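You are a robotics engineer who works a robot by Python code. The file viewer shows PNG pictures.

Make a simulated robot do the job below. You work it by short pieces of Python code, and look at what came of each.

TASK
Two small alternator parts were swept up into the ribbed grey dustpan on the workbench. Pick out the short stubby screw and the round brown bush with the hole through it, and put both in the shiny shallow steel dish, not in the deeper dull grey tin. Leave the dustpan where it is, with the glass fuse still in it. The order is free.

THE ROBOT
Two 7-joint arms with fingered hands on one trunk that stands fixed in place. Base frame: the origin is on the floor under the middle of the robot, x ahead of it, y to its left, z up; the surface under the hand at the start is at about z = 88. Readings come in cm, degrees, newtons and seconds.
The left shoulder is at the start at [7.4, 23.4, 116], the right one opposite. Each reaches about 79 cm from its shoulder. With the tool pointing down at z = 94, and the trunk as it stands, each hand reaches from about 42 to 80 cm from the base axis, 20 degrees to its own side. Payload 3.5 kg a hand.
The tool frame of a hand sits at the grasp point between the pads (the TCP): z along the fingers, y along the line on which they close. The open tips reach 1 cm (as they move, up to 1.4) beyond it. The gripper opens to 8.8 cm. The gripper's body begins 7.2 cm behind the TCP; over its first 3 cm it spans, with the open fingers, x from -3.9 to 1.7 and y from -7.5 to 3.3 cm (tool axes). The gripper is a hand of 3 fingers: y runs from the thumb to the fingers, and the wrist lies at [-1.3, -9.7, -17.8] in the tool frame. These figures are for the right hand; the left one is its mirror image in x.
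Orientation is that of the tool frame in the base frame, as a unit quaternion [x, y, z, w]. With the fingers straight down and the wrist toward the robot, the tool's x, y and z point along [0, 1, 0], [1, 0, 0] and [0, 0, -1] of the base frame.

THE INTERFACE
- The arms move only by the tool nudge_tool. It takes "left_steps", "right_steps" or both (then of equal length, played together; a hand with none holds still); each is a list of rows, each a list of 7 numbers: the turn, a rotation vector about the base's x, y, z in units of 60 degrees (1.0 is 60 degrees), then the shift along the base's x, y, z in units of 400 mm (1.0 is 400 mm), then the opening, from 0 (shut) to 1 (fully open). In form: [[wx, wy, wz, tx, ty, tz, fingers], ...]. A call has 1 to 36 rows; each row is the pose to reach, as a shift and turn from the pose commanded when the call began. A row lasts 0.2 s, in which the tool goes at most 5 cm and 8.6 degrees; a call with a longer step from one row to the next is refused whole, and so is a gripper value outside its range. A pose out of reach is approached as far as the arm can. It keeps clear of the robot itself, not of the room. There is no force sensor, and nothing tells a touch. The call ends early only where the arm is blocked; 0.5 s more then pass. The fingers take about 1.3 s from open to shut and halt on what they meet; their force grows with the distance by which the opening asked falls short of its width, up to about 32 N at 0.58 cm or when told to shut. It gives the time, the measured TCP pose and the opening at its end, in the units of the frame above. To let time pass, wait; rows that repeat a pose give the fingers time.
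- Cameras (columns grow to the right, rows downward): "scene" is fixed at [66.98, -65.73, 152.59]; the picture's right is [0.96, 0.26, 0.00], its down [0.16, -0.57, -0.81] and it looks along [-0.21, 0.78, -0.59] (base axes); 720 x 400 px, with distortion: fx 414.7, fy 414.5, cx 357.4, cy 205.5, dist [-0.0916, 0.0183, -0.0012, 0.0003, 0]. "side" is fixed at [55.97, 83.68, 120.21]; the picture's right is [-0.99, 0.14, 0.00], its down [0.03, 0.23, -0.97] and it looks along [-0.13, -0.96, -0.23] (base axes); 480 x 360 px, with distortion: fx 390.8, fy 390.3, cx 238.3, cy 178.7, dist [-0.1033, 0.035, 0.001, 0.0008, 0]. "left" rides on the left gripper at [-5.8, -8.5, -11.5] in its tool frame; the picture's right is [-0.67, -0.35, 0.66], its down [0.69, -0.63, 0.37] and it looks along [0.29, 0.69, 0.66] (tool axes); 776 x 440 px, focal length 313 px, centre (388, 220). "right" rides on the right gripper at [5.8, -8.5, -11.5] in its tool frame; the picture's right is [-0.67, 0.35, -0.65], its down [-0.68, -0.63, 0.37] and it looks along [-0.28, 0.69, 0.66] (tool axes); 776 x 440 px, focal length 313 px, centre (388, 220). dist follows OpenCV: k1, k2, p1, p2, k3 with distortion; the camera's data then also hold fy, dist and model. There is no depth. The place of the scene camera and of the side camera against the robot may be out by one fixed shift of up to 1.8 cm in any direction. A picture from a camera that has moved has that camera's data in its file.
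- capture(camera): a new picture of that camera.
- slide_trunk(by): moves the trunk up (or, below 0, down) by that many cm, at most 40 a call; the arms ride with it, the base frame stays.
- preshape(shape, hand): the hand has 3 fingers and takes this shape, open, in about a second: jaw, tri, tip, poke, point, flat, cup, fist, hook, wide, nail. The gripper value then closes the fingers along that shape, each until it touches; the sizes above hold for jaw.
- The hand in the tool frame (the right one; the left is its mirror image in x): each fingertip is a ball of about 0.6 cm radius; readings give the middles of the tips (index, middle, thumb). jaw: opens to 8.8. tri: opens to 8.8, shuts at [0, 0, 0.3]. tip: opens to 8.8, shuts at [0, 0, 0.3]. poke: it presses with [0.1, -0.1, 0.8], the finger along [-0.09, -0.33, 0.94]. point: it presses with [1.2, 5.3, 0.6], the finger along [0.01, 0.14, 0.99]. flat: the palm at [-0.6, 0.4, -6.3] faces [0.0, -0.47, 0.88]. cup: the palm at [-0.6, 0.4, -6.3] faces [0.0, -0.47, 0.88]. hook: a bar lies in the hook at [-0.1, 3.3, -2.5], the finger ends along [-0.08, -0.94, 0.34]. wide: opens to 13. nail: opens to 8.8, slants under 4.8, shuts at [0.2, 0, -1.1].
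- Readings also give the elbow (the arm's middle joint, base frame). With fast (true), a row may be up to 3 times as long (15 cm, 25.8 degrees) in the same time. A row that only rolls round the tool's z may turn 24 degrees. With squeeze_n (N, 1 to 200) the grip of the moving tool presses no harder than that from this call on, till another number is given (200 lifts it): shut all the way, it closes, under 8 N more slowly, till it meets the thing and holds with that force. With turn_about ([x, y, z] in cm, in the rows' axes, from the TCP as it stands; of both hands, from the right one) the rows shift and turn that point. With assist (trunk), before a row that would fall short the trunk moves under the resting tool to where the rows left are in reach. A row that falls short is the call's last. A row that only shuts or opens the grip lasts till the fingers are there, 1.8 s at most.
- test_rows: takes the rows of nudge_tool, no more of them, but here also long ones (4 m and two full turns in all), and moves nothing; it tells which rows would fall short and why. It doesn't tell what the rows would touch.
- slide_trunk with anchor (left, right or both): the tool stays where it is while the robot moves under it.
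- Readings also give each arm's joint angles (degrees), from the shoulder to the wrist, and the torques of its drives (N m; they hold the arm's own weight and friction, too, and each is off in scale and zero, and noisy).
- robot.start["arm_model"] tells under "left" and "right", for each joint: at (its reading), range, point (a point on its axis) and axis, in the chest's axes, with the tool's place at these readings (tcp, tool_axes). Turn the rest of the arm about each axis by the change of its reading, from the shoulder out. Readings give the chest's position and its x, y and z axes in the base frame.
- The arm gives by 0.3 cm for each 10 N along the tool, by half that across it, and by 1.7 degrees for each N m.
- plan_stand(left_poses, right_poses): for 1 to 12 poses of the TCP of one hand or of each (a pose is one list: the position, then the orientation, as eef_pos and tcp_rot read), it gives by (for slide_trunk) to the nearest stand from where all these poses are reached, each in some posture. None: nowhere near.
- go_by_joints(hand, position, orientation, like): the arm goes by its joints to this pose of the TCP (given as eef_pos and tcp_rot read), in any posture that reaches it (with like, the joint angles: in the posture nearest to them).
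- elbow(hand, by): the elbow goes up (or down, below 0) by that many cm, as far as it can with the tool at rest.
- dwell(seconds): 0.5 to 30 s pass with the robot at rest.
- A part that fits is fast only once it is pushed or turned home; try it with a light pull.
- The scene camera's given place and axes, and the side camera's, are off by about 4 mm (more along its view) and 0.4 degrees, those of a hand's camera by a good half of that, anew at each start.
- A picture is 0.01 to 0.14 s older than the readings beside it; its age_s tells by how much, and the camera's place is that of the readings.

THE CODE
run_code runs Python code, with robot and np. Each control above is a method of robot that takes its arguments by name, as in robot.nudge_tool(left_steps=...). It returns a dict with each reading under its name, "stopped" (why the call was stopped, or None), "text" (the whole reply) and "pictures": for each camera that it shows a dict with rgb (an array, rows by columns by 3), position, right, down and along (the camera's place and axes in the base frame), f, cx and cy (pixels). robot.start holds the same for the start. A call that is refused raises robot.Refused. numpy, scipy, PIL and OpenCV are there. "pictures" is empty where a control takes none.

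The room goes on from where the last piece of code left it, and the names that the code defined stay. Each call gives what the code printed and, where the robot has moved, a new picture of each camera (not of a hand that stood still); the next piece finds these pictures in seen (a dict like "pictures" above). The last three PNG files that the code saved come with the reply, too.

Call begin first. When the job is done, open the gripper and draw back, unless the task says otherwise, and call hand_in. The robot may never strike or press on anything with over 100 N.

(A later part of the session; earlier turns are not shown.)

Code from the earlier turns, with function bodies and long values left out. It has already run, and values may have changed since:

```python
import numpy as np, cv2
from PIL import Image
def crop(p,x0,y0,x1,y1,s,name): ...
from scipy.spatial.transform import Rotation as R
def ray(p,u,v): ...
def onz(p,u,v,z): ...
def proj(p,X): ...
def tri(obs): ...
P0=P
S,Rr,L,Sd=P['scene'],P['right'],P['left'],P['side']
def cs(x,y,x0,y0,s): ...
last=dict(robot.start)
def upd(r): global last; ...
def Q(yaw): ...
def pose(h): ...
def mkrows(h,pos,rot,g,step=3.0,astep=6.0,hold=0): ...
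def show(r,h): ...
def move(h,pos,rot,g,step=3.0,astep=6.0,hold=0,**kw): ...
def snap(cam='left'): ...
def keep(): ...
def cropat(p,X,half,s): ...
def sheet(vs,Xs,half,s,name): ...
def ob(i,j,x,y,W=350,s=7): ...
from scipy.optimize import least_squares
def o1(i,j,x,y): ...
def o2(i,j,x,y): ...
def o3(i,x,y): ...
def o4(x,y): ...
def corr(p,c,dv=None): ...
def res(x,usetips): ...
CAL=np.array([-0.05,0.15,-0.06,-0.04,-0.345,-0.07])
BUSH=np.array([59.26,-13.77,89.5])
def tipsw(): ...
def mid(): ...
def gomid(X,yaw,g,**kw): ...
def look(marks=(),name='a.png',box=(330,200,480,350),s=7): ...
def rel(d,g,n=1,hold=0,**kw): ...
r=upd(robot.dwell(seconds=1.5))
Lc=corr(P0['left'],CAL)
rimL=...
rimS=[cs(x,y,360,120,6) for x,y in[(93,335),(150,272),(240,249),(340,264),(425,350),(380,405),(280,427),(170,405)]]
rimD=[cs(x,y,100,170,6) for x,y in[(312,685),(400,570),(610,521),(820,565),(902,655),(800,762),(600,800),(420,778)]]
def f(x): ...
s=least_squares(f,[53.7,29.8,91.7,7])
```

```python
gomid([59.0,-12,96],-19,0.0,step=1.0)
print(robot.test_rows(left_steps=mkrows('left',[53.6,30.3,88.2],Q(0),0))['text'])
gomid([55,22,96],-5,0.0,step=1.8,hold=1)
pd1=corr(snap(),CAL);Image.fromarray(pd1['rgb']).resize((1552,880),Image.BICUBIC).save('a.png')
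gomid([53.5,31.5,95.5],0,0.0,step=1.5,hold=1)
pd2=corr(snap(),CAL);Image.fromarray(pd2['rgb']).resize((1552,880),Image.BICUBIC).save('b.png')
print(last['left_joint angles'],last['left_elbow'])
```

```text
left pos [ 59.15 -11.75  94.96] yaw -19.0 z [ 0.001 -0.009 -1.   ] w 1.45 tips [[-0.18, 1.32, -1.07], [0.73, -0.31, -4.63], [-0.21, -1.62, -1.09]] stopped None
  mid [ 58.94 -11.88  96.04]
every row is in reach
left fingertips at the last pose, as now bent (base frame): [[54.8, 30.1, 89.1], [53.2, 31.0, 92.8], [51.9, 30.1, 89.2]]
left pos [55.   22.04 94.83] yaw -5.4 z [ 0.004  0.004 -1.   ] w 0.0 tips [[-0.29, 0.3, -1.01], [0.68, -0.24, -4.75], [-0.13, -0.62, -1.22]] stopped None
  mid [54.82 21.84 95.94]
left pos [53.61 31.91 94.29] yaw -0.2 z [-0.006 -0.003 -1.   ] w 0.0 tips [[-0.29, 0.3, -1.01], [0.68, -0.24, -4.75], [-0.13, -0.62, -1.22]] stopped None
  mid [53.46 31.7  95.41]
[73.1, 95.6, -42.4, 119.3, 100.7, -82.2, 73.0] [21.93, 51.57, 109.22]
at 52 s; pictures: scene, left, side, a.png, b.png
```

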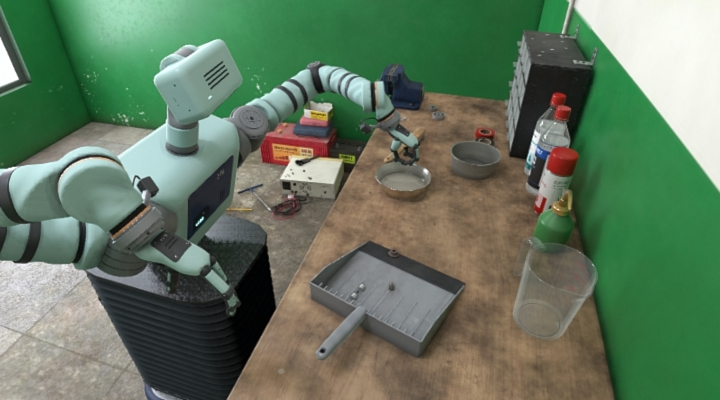

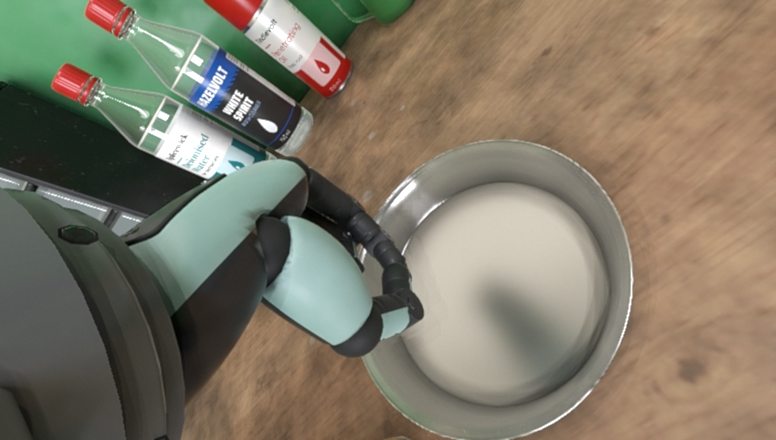

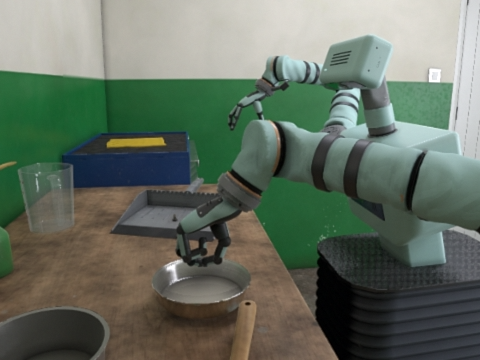

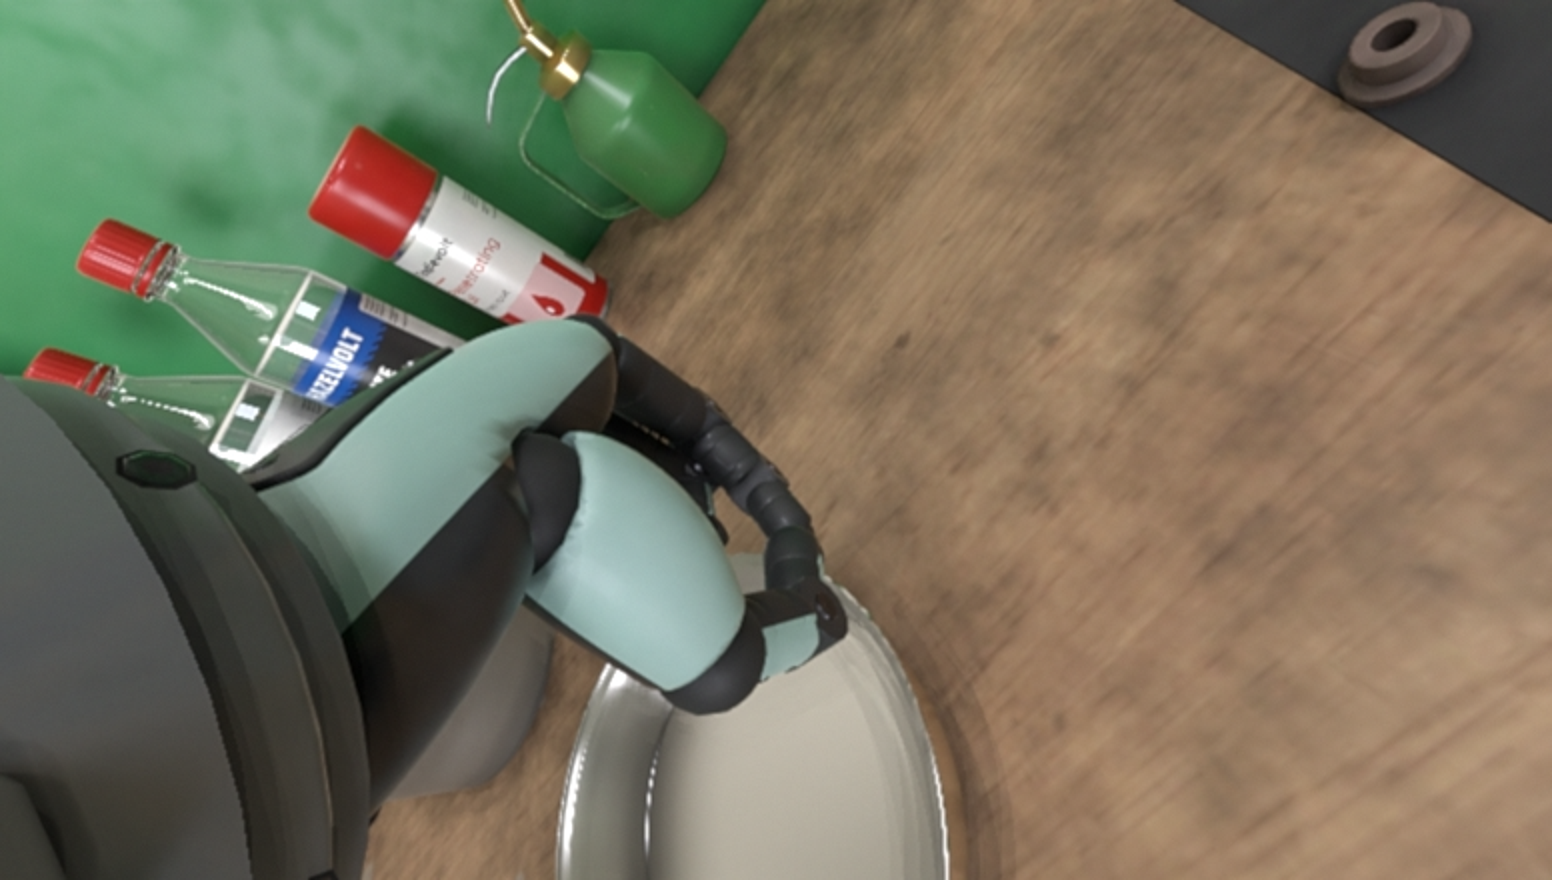

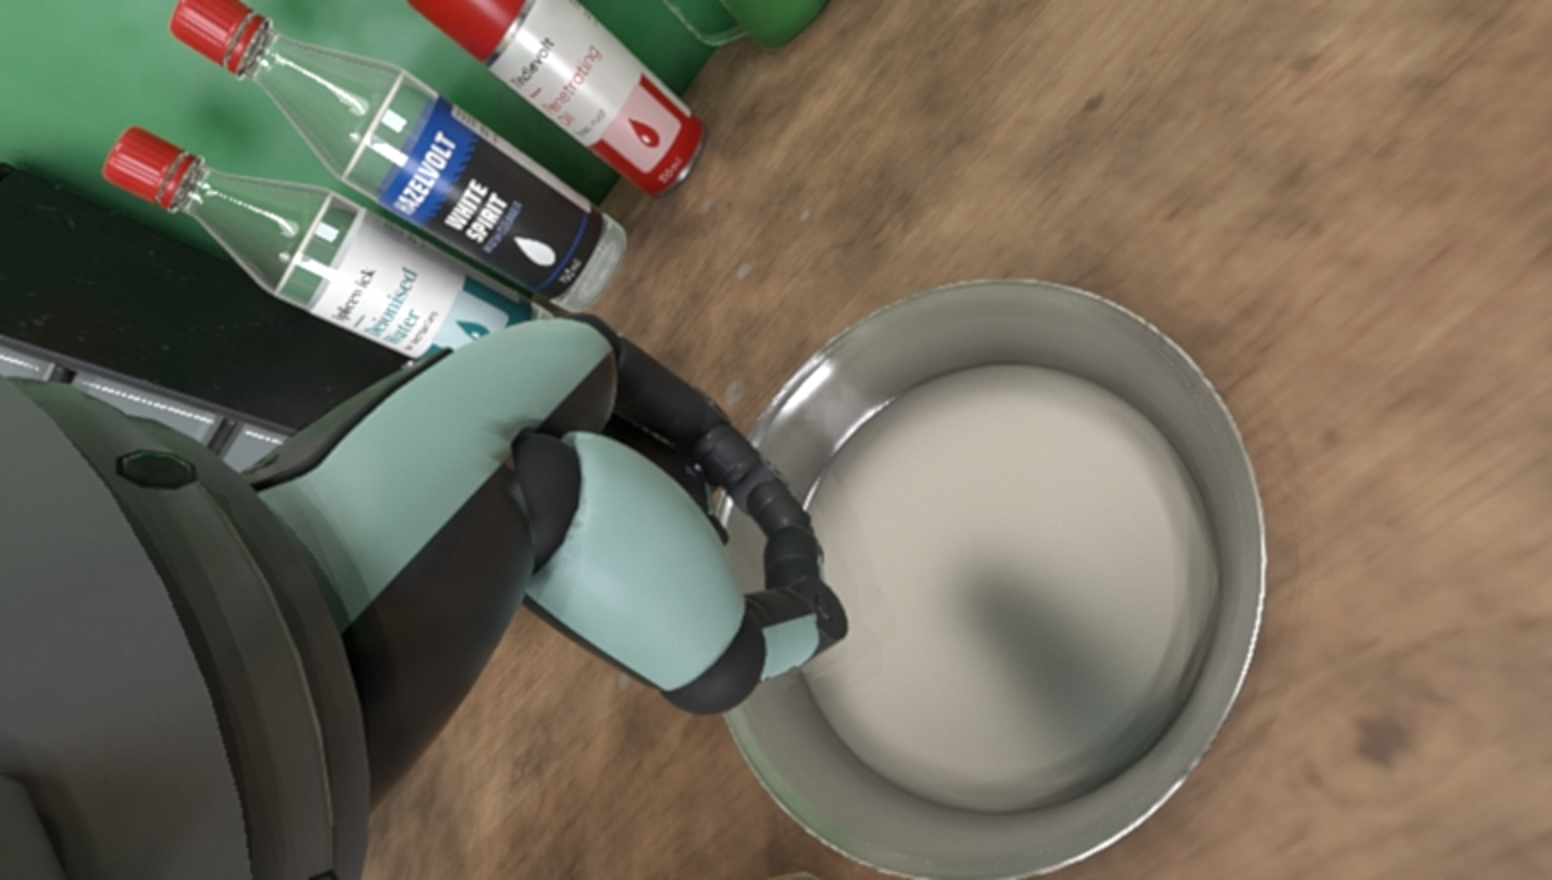

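```python
B0=onz(pd1,*cs(1394,35,0,0,2),89.5);print(B0)
vs=[]
for tgt in ([58,12,98],[64,8,97],[57,2,97]):
    gomid(tgt,-19,0.42,hold=1,step=3);vs.append(corr(snap(),CAL))
org3=sheet(vs,[B0],45,5,'a.png');print(org3)
```

```text
[56.65628128  3.3417173  89.5       ]
left pos [58.03 11.86 97.08] yaw -18.4 z [ 0.003 -0.    -1.   ] w 3.62 tips [[-0.02, 2.55, -1.05], [0.73, -0.26, -3.93], [-0.13, -2.49, -1.08]] stopped None
  mid [58.03 11.78 98.15]
left pos [64.06  8.29 95.86] yaw -18.8 z [ 0.001 -0.002 -1.   ] w 3.62 tips [[-0.02, 2.55, -1.05], [0.73, -0.26, -3.93], [-0.13, -2.49, -1.08]] stopped None
  mid [64.06  8.21 96.93]
left pos [57.14  2.13 95.84] yaw -19.4 z [-0.001  0.002 -1.   ] w 3.62 tips [[-0.02, 2.55, -1.05], [0.73, -0.26, -3.93], [-0.13, -2.49, -1.08]] stopped None
  mid [57.14  2.05 96.9 ]
{(0, 0): (527, 153), (1, 0): (610, 257), (2, 0): (417, 278)}
at 57 s; pictures: scene, left, side, a.png
```

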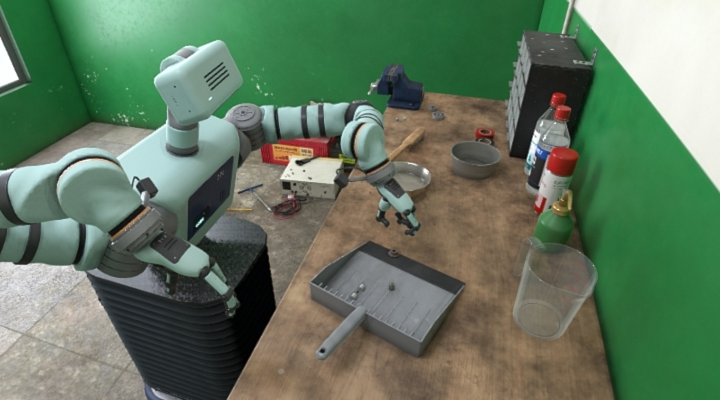

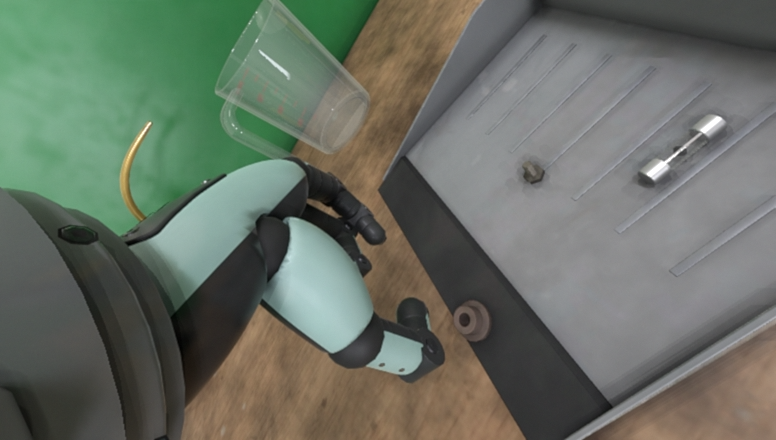

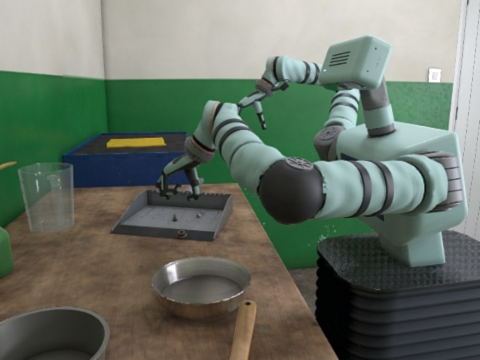

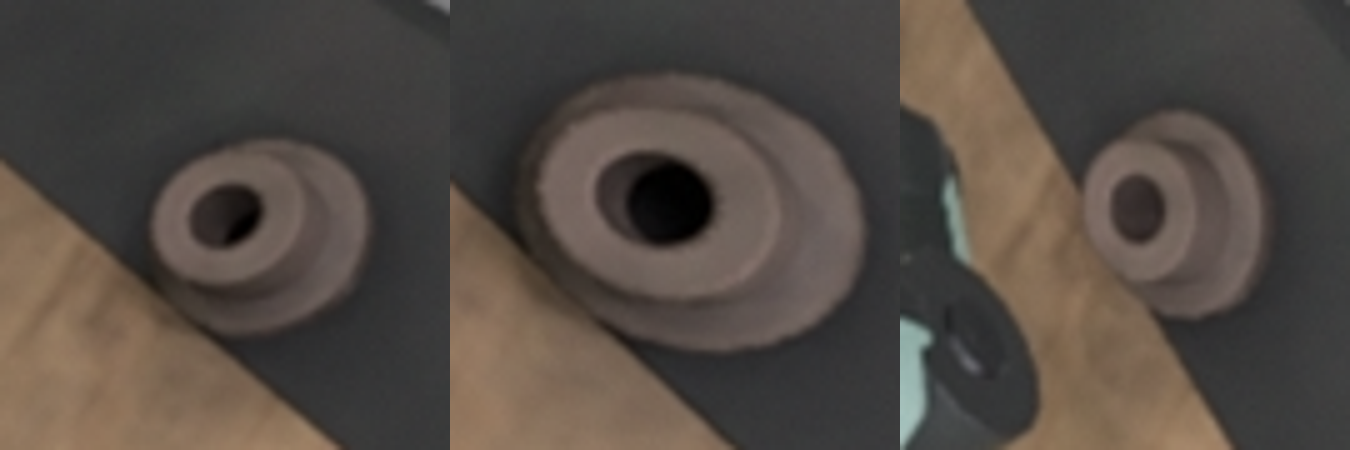

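```python
def o5(i,x,y): return (vs[i],*cs(x-450*i,y,*org3[i,0],5))
top,e=tri([o5(0,226,215),o5(1,653,198),o5(2,1138,208),(pd1,*cs(1394,35,0,0,2))]);print(top,e)
fl={0:[(280,139),(345,165),(369,220),(330,298),(240,332),(180,310)],1:[(670,73),(790,115),(862,220),(820,320),(720,350),(600,320),(520,190),(570,100)],2:[(1180,111),(1235,145),(1260,215),(1235,295),(1190,317)]}
tp={0:[(153,230),(185,168),(245,148),(303,200),(270,268),(205,286)],1:[(540,185),(580,120),(660,107),(750,150),(779,215),(750,280),(680,298),(590,270)],2:[(1084,205),(1105,155),(1140,141),(1185,175),(1195,220),(1175,270),(1140,283)]}
def circ(C,n,rad,pts):
    r=[]
    for i,L_ in pts.items():
        for x,y in L_:
            o,d=ray(*o5(i,x,y));X=o+d*((C-o)@n)/(d@n);r.append(np.linalg.norm(X-C)-rad)
    return r
def f(x):
    n=np.array([x[3],x[4],1]);n/=np.linalg.norm(n)
    return circ(x[:3],n,x[6],tp)+circ(x[:3]-n*x[5],n,x[7],fl)
s=least_squares(f,[*top,0,0,.9,.85,1.22]);print(s.x.round(2),np.abs(s.fun).max())
print('screw',onz(vs[2],526,171,90.0))
Image.fromarray(vs[1]['rgb']).resize((1552,880),Image.BICUBIC).save('a.png')
Image.fromarray(vs[2]['rgb']).resize((1552,880),Image.BICUBIC).save('b.png')
crop(seen['side'],150,205,220,250,14,'c.png') if 'side' in seen else None
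```

```text
[56.89  3.13 89.19] [0.02, 0.08, 0.02, 0.05]
[5.691e+01 3.160e+00 8.912e+01 6.000e-02 1.900e-01 7.700e-01 8.500e-01
 1.250e+00] 0.07000271754621801
screw [58.16148868 -6.74199984 90.        ]
at 57 s; pictures: a.png, b.png, c.png
```

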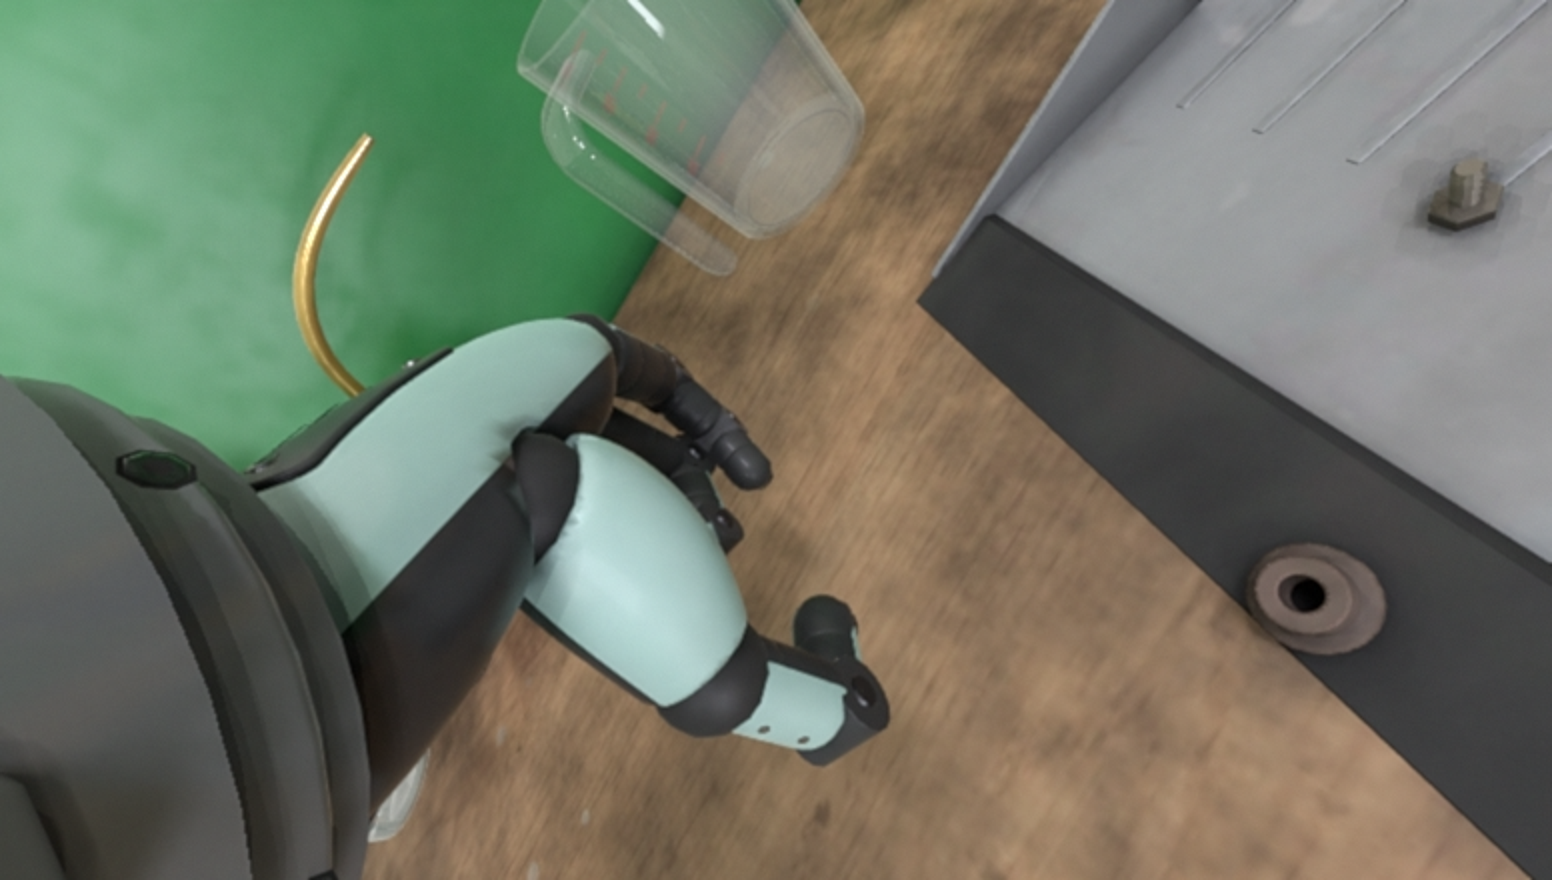

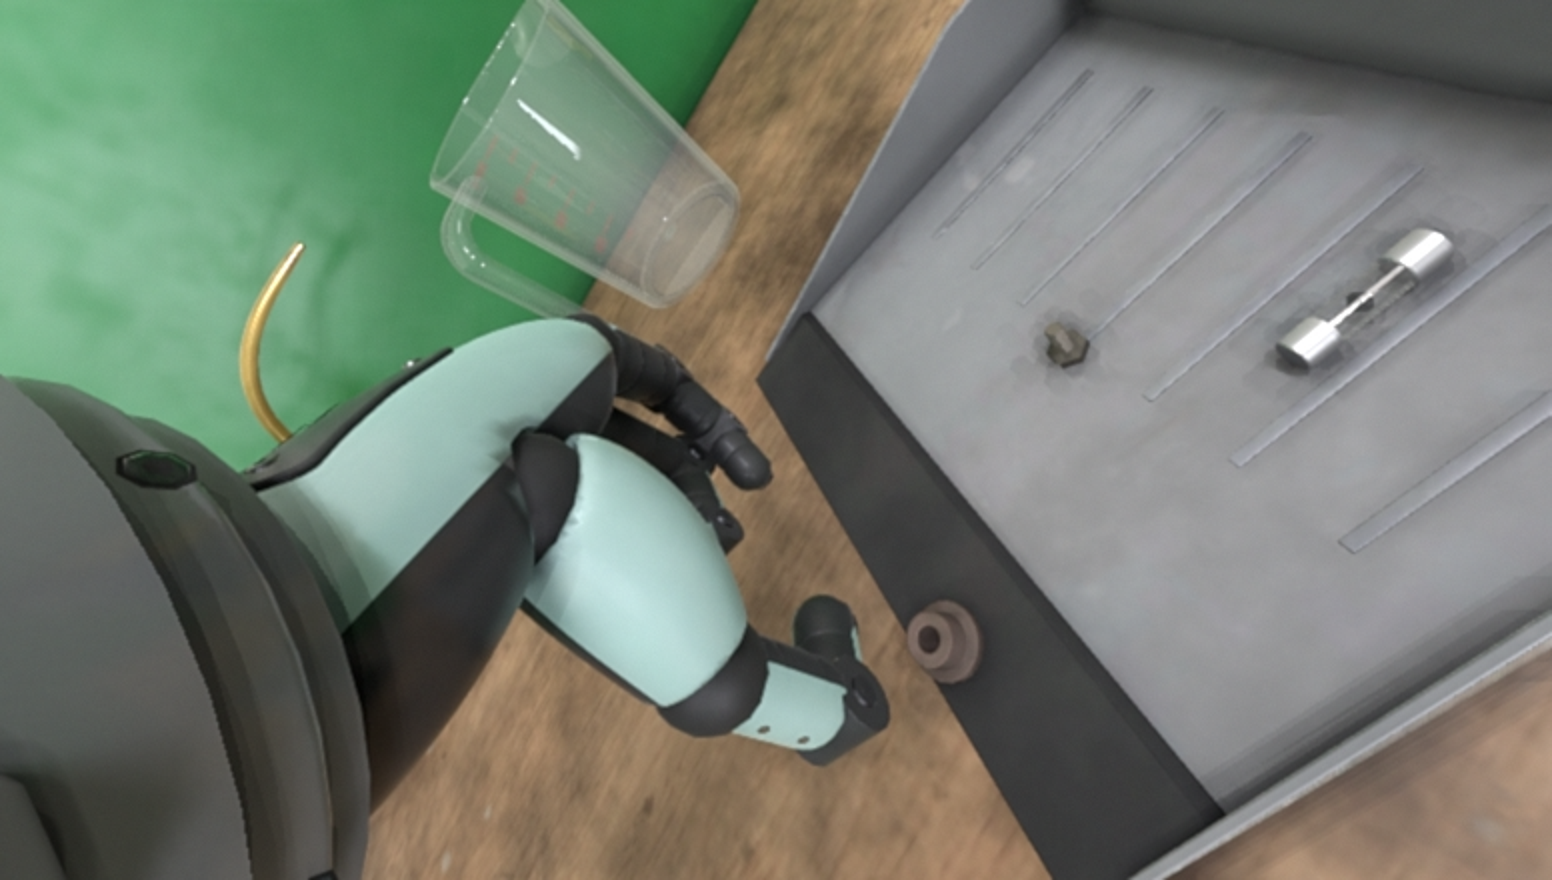

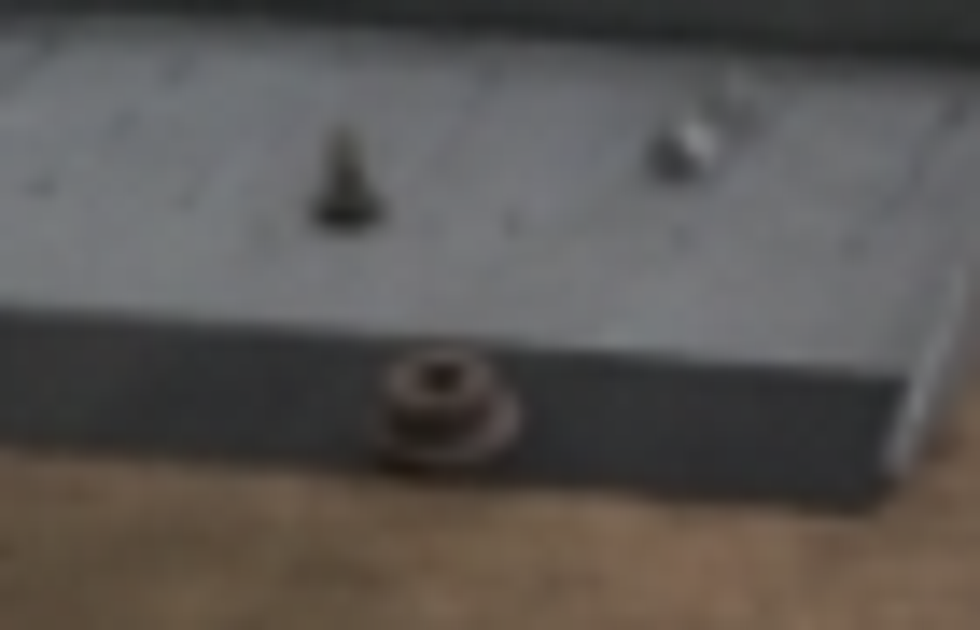

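```python
BUSH=np.array([56.9,3.15,89.15])
move('left',[56,15,112],Q(0),0.3,step=4)
print(robot.test_rows(left_steps=mkrows('left',[53,64,116],Q(0),0.3,step=4))['text'])
move('left',[53,64,116],Q(0),0.2,step=4,hold=1)
ims=[]
for sh in('nail','tri','jaw'):
    if sh!='nail': upd(robot.preshape(shape=sh,hand='left'))
    upd(robot.nudge_tool(left_steps=[[0,0,0,0,0,0,0.2]]*2));print(sh,last['left_width'],last['left_fingertips'])
    ps=snap('side');pl=snap()
    a,_=cropat(ps,mid()+[0,0,1.5],75,3);b=Image.fromarray(pl['rgb'][200:350,330:480]).resize((450,450),Image.BICUBIC)
    ims.append((a,b))
im=Image.new('RGB',(1350,900))
for i,(a,b) in enumerate(ims): im.paste(a,(450*i,0));im.paste(b,(450*i,450))
im.save('a.png')
```

```text
left pos [ 55.92  15.18 112.08] yaw -0.2 z [-0.001  0.004 -1.   ] w 2.58 tips [[-0.11, 1.87, -1.03], [0.73, -0.26, -3.93], [-0.11, -1.96, -1.14]] stopped None
left hand would fall short: row 13 (row 13: the arm is stretched; short by 1.0 cm and 0.0 degrees; the last pose is in reach with the trunk moved by 5.0 cm; with assist the robot looks for a place from which the rows are in reach)
left fingertips at the last pose, as now bent (base frame): [[54.9, 63.7, 116.9], [52.7, 64.6, 119.8], [51.0, 63.6, 117.0]]
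left pos [ 52.97  63.09 115.78] yaw 0.2 z [-0.001 -0.004 -1.   ] w 1.88 tips [[-0.21, 1.51, -1.11], [0.78, -0.32, -4.04], [-0.25, -1.52, -1.1]] stopped None
nail 1.88 [[-0.21, 1.51, -1.11], [0.78, -0.32, -4.04], [-0.25, -1.52, -1.1]]
tri 1.89 [[-0.79, 1.44, 0.29], [0.66, 1.46, 0.23], [0.03, -1.65, 0.2]]
jaw 1.76 [[-0.48, 1.41, 0.25], [0.85, 1.48, 0.22], [0.03, -1.48, 0.21]]
at 70 s; pictures: scene, left, side, a.png
```

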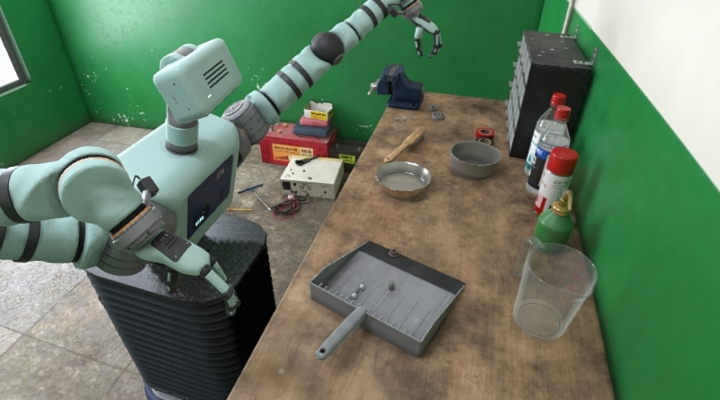

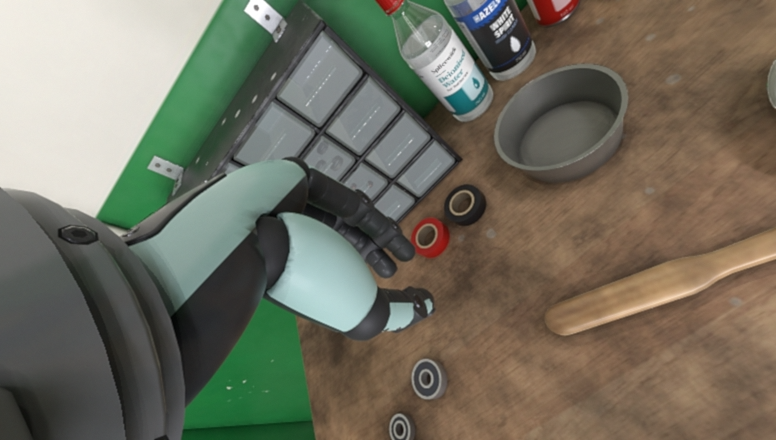

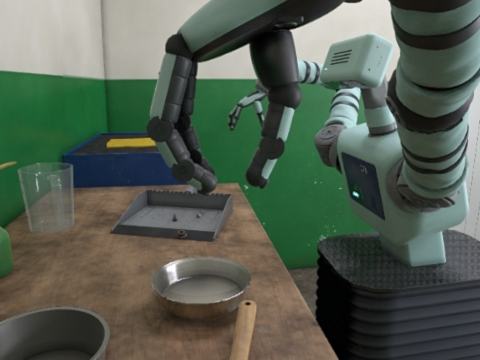

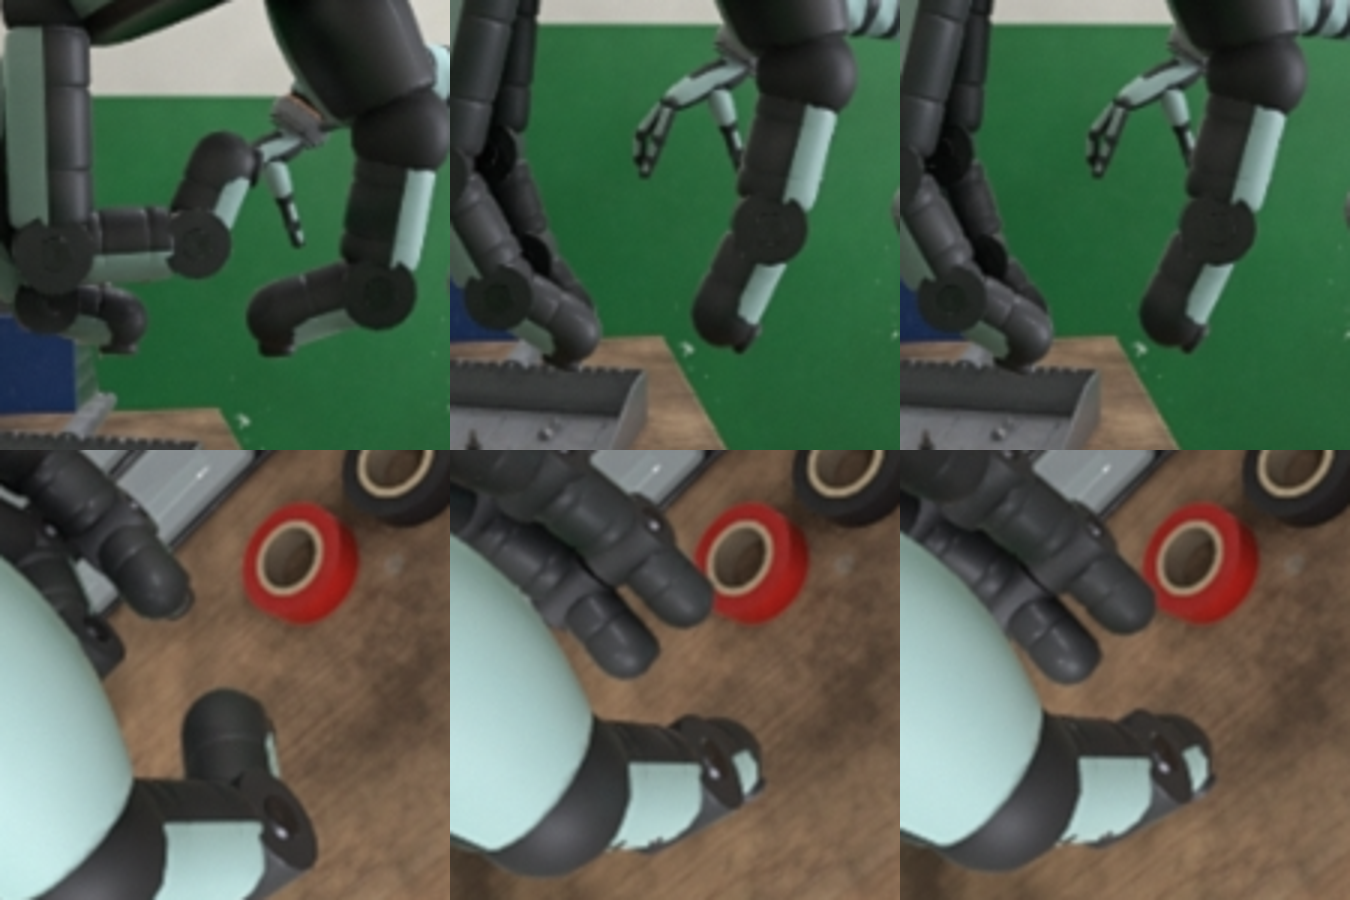

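```python
upd(robot.preshape(shape='tri',hand='left'))
move('left',[55,30,108],Q(0),0.34,step=4)
nb=np.array([0.06,0.19,1]);nb/=np.linalg.norm(nb)
ax=np.cross([0,0,1],nb);TILT=R.from_rotvec(ax/np.linalg.norm(ax)*np.arccos(nb[2]))
QB=TILT*Q(-19);GC=np.array([-0.04,0.0,0.25])
def tips3():
    t,q=pose('left');return t+q.apply(np.array(last['left_fingertips']))
def gc():
    t,q=pose('left');return t+q.apply(GC)
def look3(marks=(),name='a.png',box=(340,200,490,350),s=7):
    p=corr(snap(),CAL);x0,y0,x1,y1=box
    im=np.array(Image.fromarray(p['rgb'][y0:y1,x0:x1]).resize(((x1-x0)*s,(y1-y0)*s),Image.BICUBIC))
    for X,c in [(a,(0,255,0)) for a in tips3()]+[(gc(),(255,255,0))]+[(m,(255,0,0)) for m in marks]:
        u,v=proj(p,X);cv2.circle(im,(int((u-x0+.5)*s),int((v-y0+.5)*s)),4,c,-1)
    Image.fromarray(im).save(name);return p
def rep():
    t,q=pose('left');print('bush top in tool',q.inv().apply(BUSH-t).round(2),'tip heights over top',((tips3()-BUSH)@nb).round(2))
move('left',BUSH+nb*7-QB.apply(GC),QB,0.34,step=3.5,astep=4)
move('left',BUSH+nb*1.5-QB.apply(GC),QB,0.34,step=1.2,hold=2);rep()
p=look3([BUSH]);print(last['left_elbow'],last['left_joint torques'])
```

```text
left pos [ 55.06  29.79 107.98] yaw -0.1 z [ 0.     0.008 -1.   ] w 3.11 tips [[-0.84, 2.09, 0.32], [0.7, 2.12, 0.3], [0.03, -2.21, 0.19]] stopped None
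left pos [57.21  4.46 96.28] yaw -19.0 z [-0.063 -0.189 -0.98 ] w 3.11 tips [[-0.84, 2.09, 0.32], [0.7, 2.12, 0.3], [0.03, -2.21, 0.19]] stopped None
left pos [57.03  3.34 90.91] yaw -18.9 z [-0.055 -0.186 -0.981] w 3.11 tips [[-0.84, 2.09, 0.32], [0.7, 2.12, 0.3], [0.03, -2.21, 0.19]] stopped None
bush top in tool [ 0.12 -0.08  1.77] tip heights over top [1.45 1.48 1.57]
[38.95, 35.57, 97.7] [11.92, 2.65, 5.19, 0.21, -0.15, 0.2, 0.02]
at 77 s; pictures: scene, left, side, a.png
```

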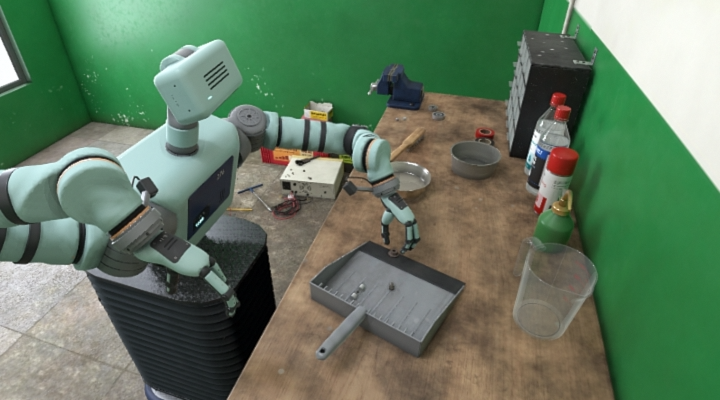

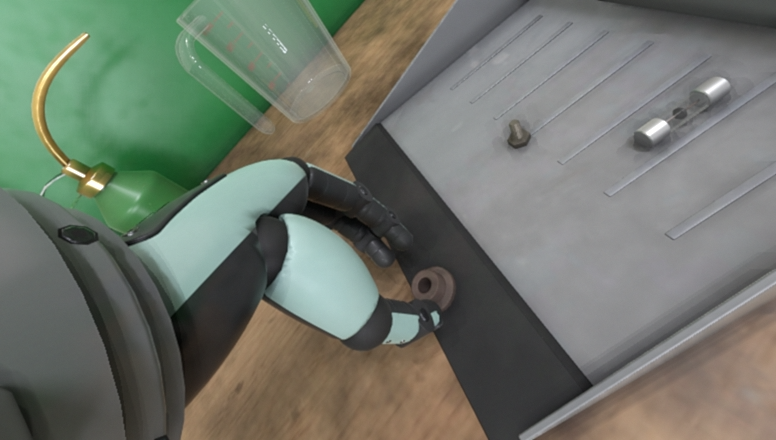

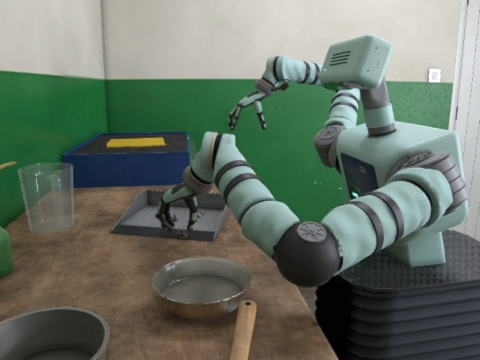

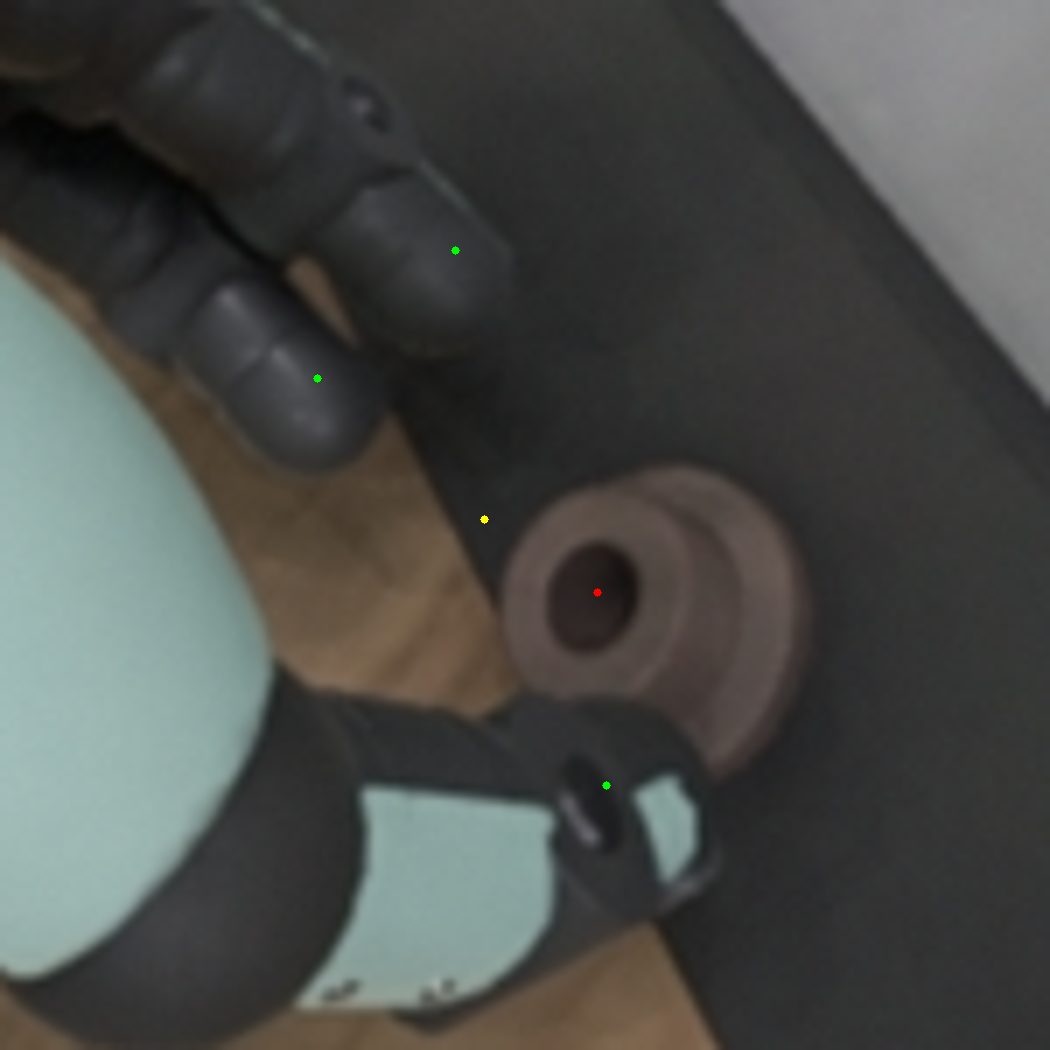

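```python
r=upd(robot.elbow(hand='left',by=10));show(r,'left');print(last['left_elbow']);rep()
t,q=pose('left');e=q.inv().apply(BUSH-t)-GC
rel(q.apply([e[0],e[1],e[2]-0.5]),0.31,n=3,hold=2);rep();print(last['left_elbow'])
p=look3([BUSH])
```

```text
left pos [57.05  3.31 90.94] yaw -18.9 z [-0.055 -0.186 -0.981] w 3.11 tips [[-0.84, 2.09, 0.32], [0.7, 2.12, 0.3], [0.03, -2.21, 0.19]] stopped None
[38.47, 37.55, 108.25]
bush top in tool [ 0.15 -0.1   1.79] tip heights over top [1.48 1.5  1.6 ]
left pos [57.01  3.42 89.8 ] yaw -18.9 z [-0.055 -0.186 -0.981] w 2.9 tips [[-0.75, 1.97, 0.32], [0.75, 1.87, 0.33], [-0.07, -2.1, 0.16]] stopped None
  mid [56.8   3.02 89.64] torq [12.13, 2.75, 5.7, -0.94, -0.15, 0.12, -0.01]
bush top in tool [-0.16 -0.02  0.69] tip heights over top [0.38 0.37 0.53]
[38.28, 37.83, 107.5]
at 79 s; pictures: scene, left, side, a.png
```

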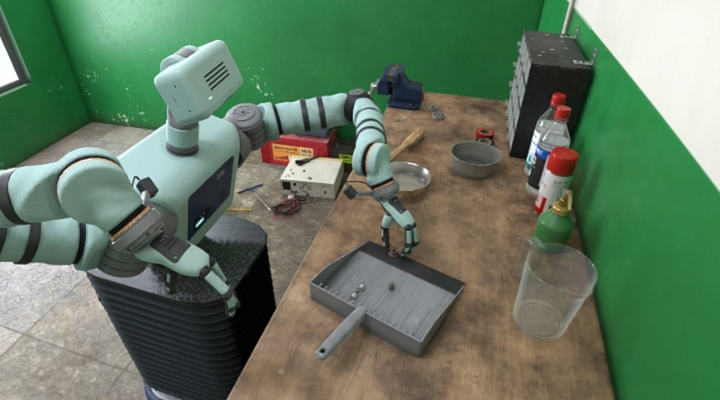

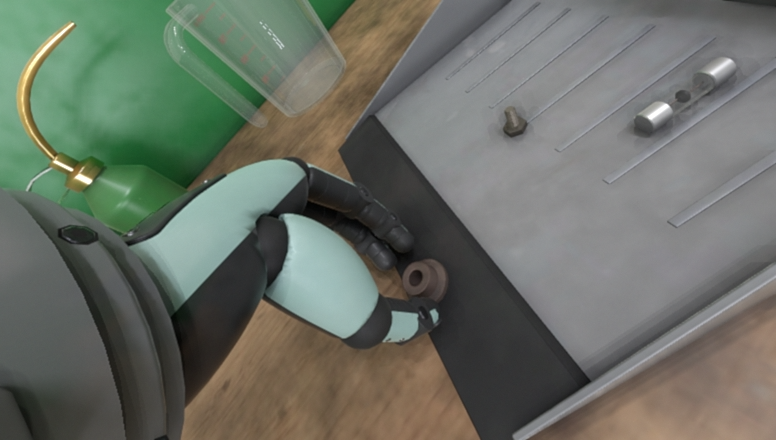

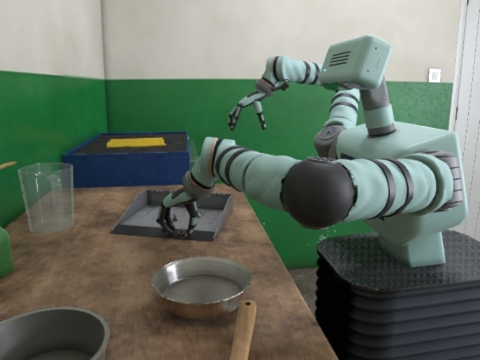

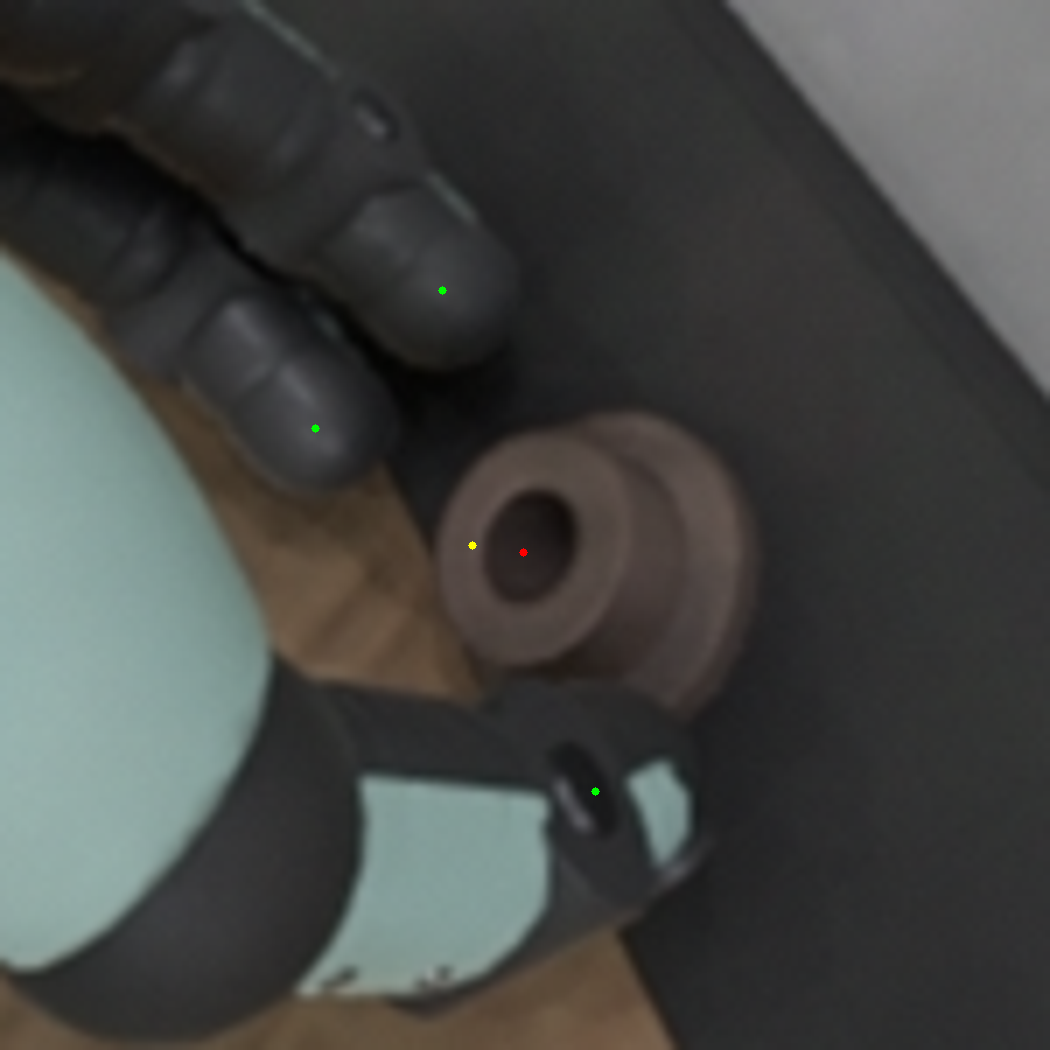

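```python
rel(-nb*0.65,0.31,n=2,hold=2);rep()
p=look3([BUSH],'a.png')
rel([0,0,0],0.19,n=1,hold=2);rep()
p=look3([BUSH],'b.png')
```

```text
left pos [57.06  3.15 89.22] yaw -18.9 z [-0.055 -0.186 -0.981] w 2.9 tips [[-0.75, 1.97, 0.32], [0.75, 1.87, 0.33], [-0.07, -2.1, 0.16]] stopped None
  mid [56.85  2.75 89.06] torq [12.01, 3.08, 5.76, -0.91, -0.17, 0.2, 0.0]
bush top in tool [-0.04 -0.15  0.08] tip heights over top [-0.24 -0.24 -0.09]
left pos [57.06  3.18 89.24] yaw -18.9 z [-0.055 -0.186 -0.981] w 1.62 tips [[-0.62, 1.31, 0.25], [0.73, 1.18, 0.17], [0.06, -1.18, 0.21]] stopped None
  mid [57.02  2.86 89.07] torq [11.21, 2.34, 5.26, -0.79, -0.07, 0.15, 0.0]
bush top in tool [-0.06 -0.14  0.1 ] tip heights over top [-0.14 -0.06 -0.11]
at 82 s; pictures: scene, left, side, a.png, b.png
```

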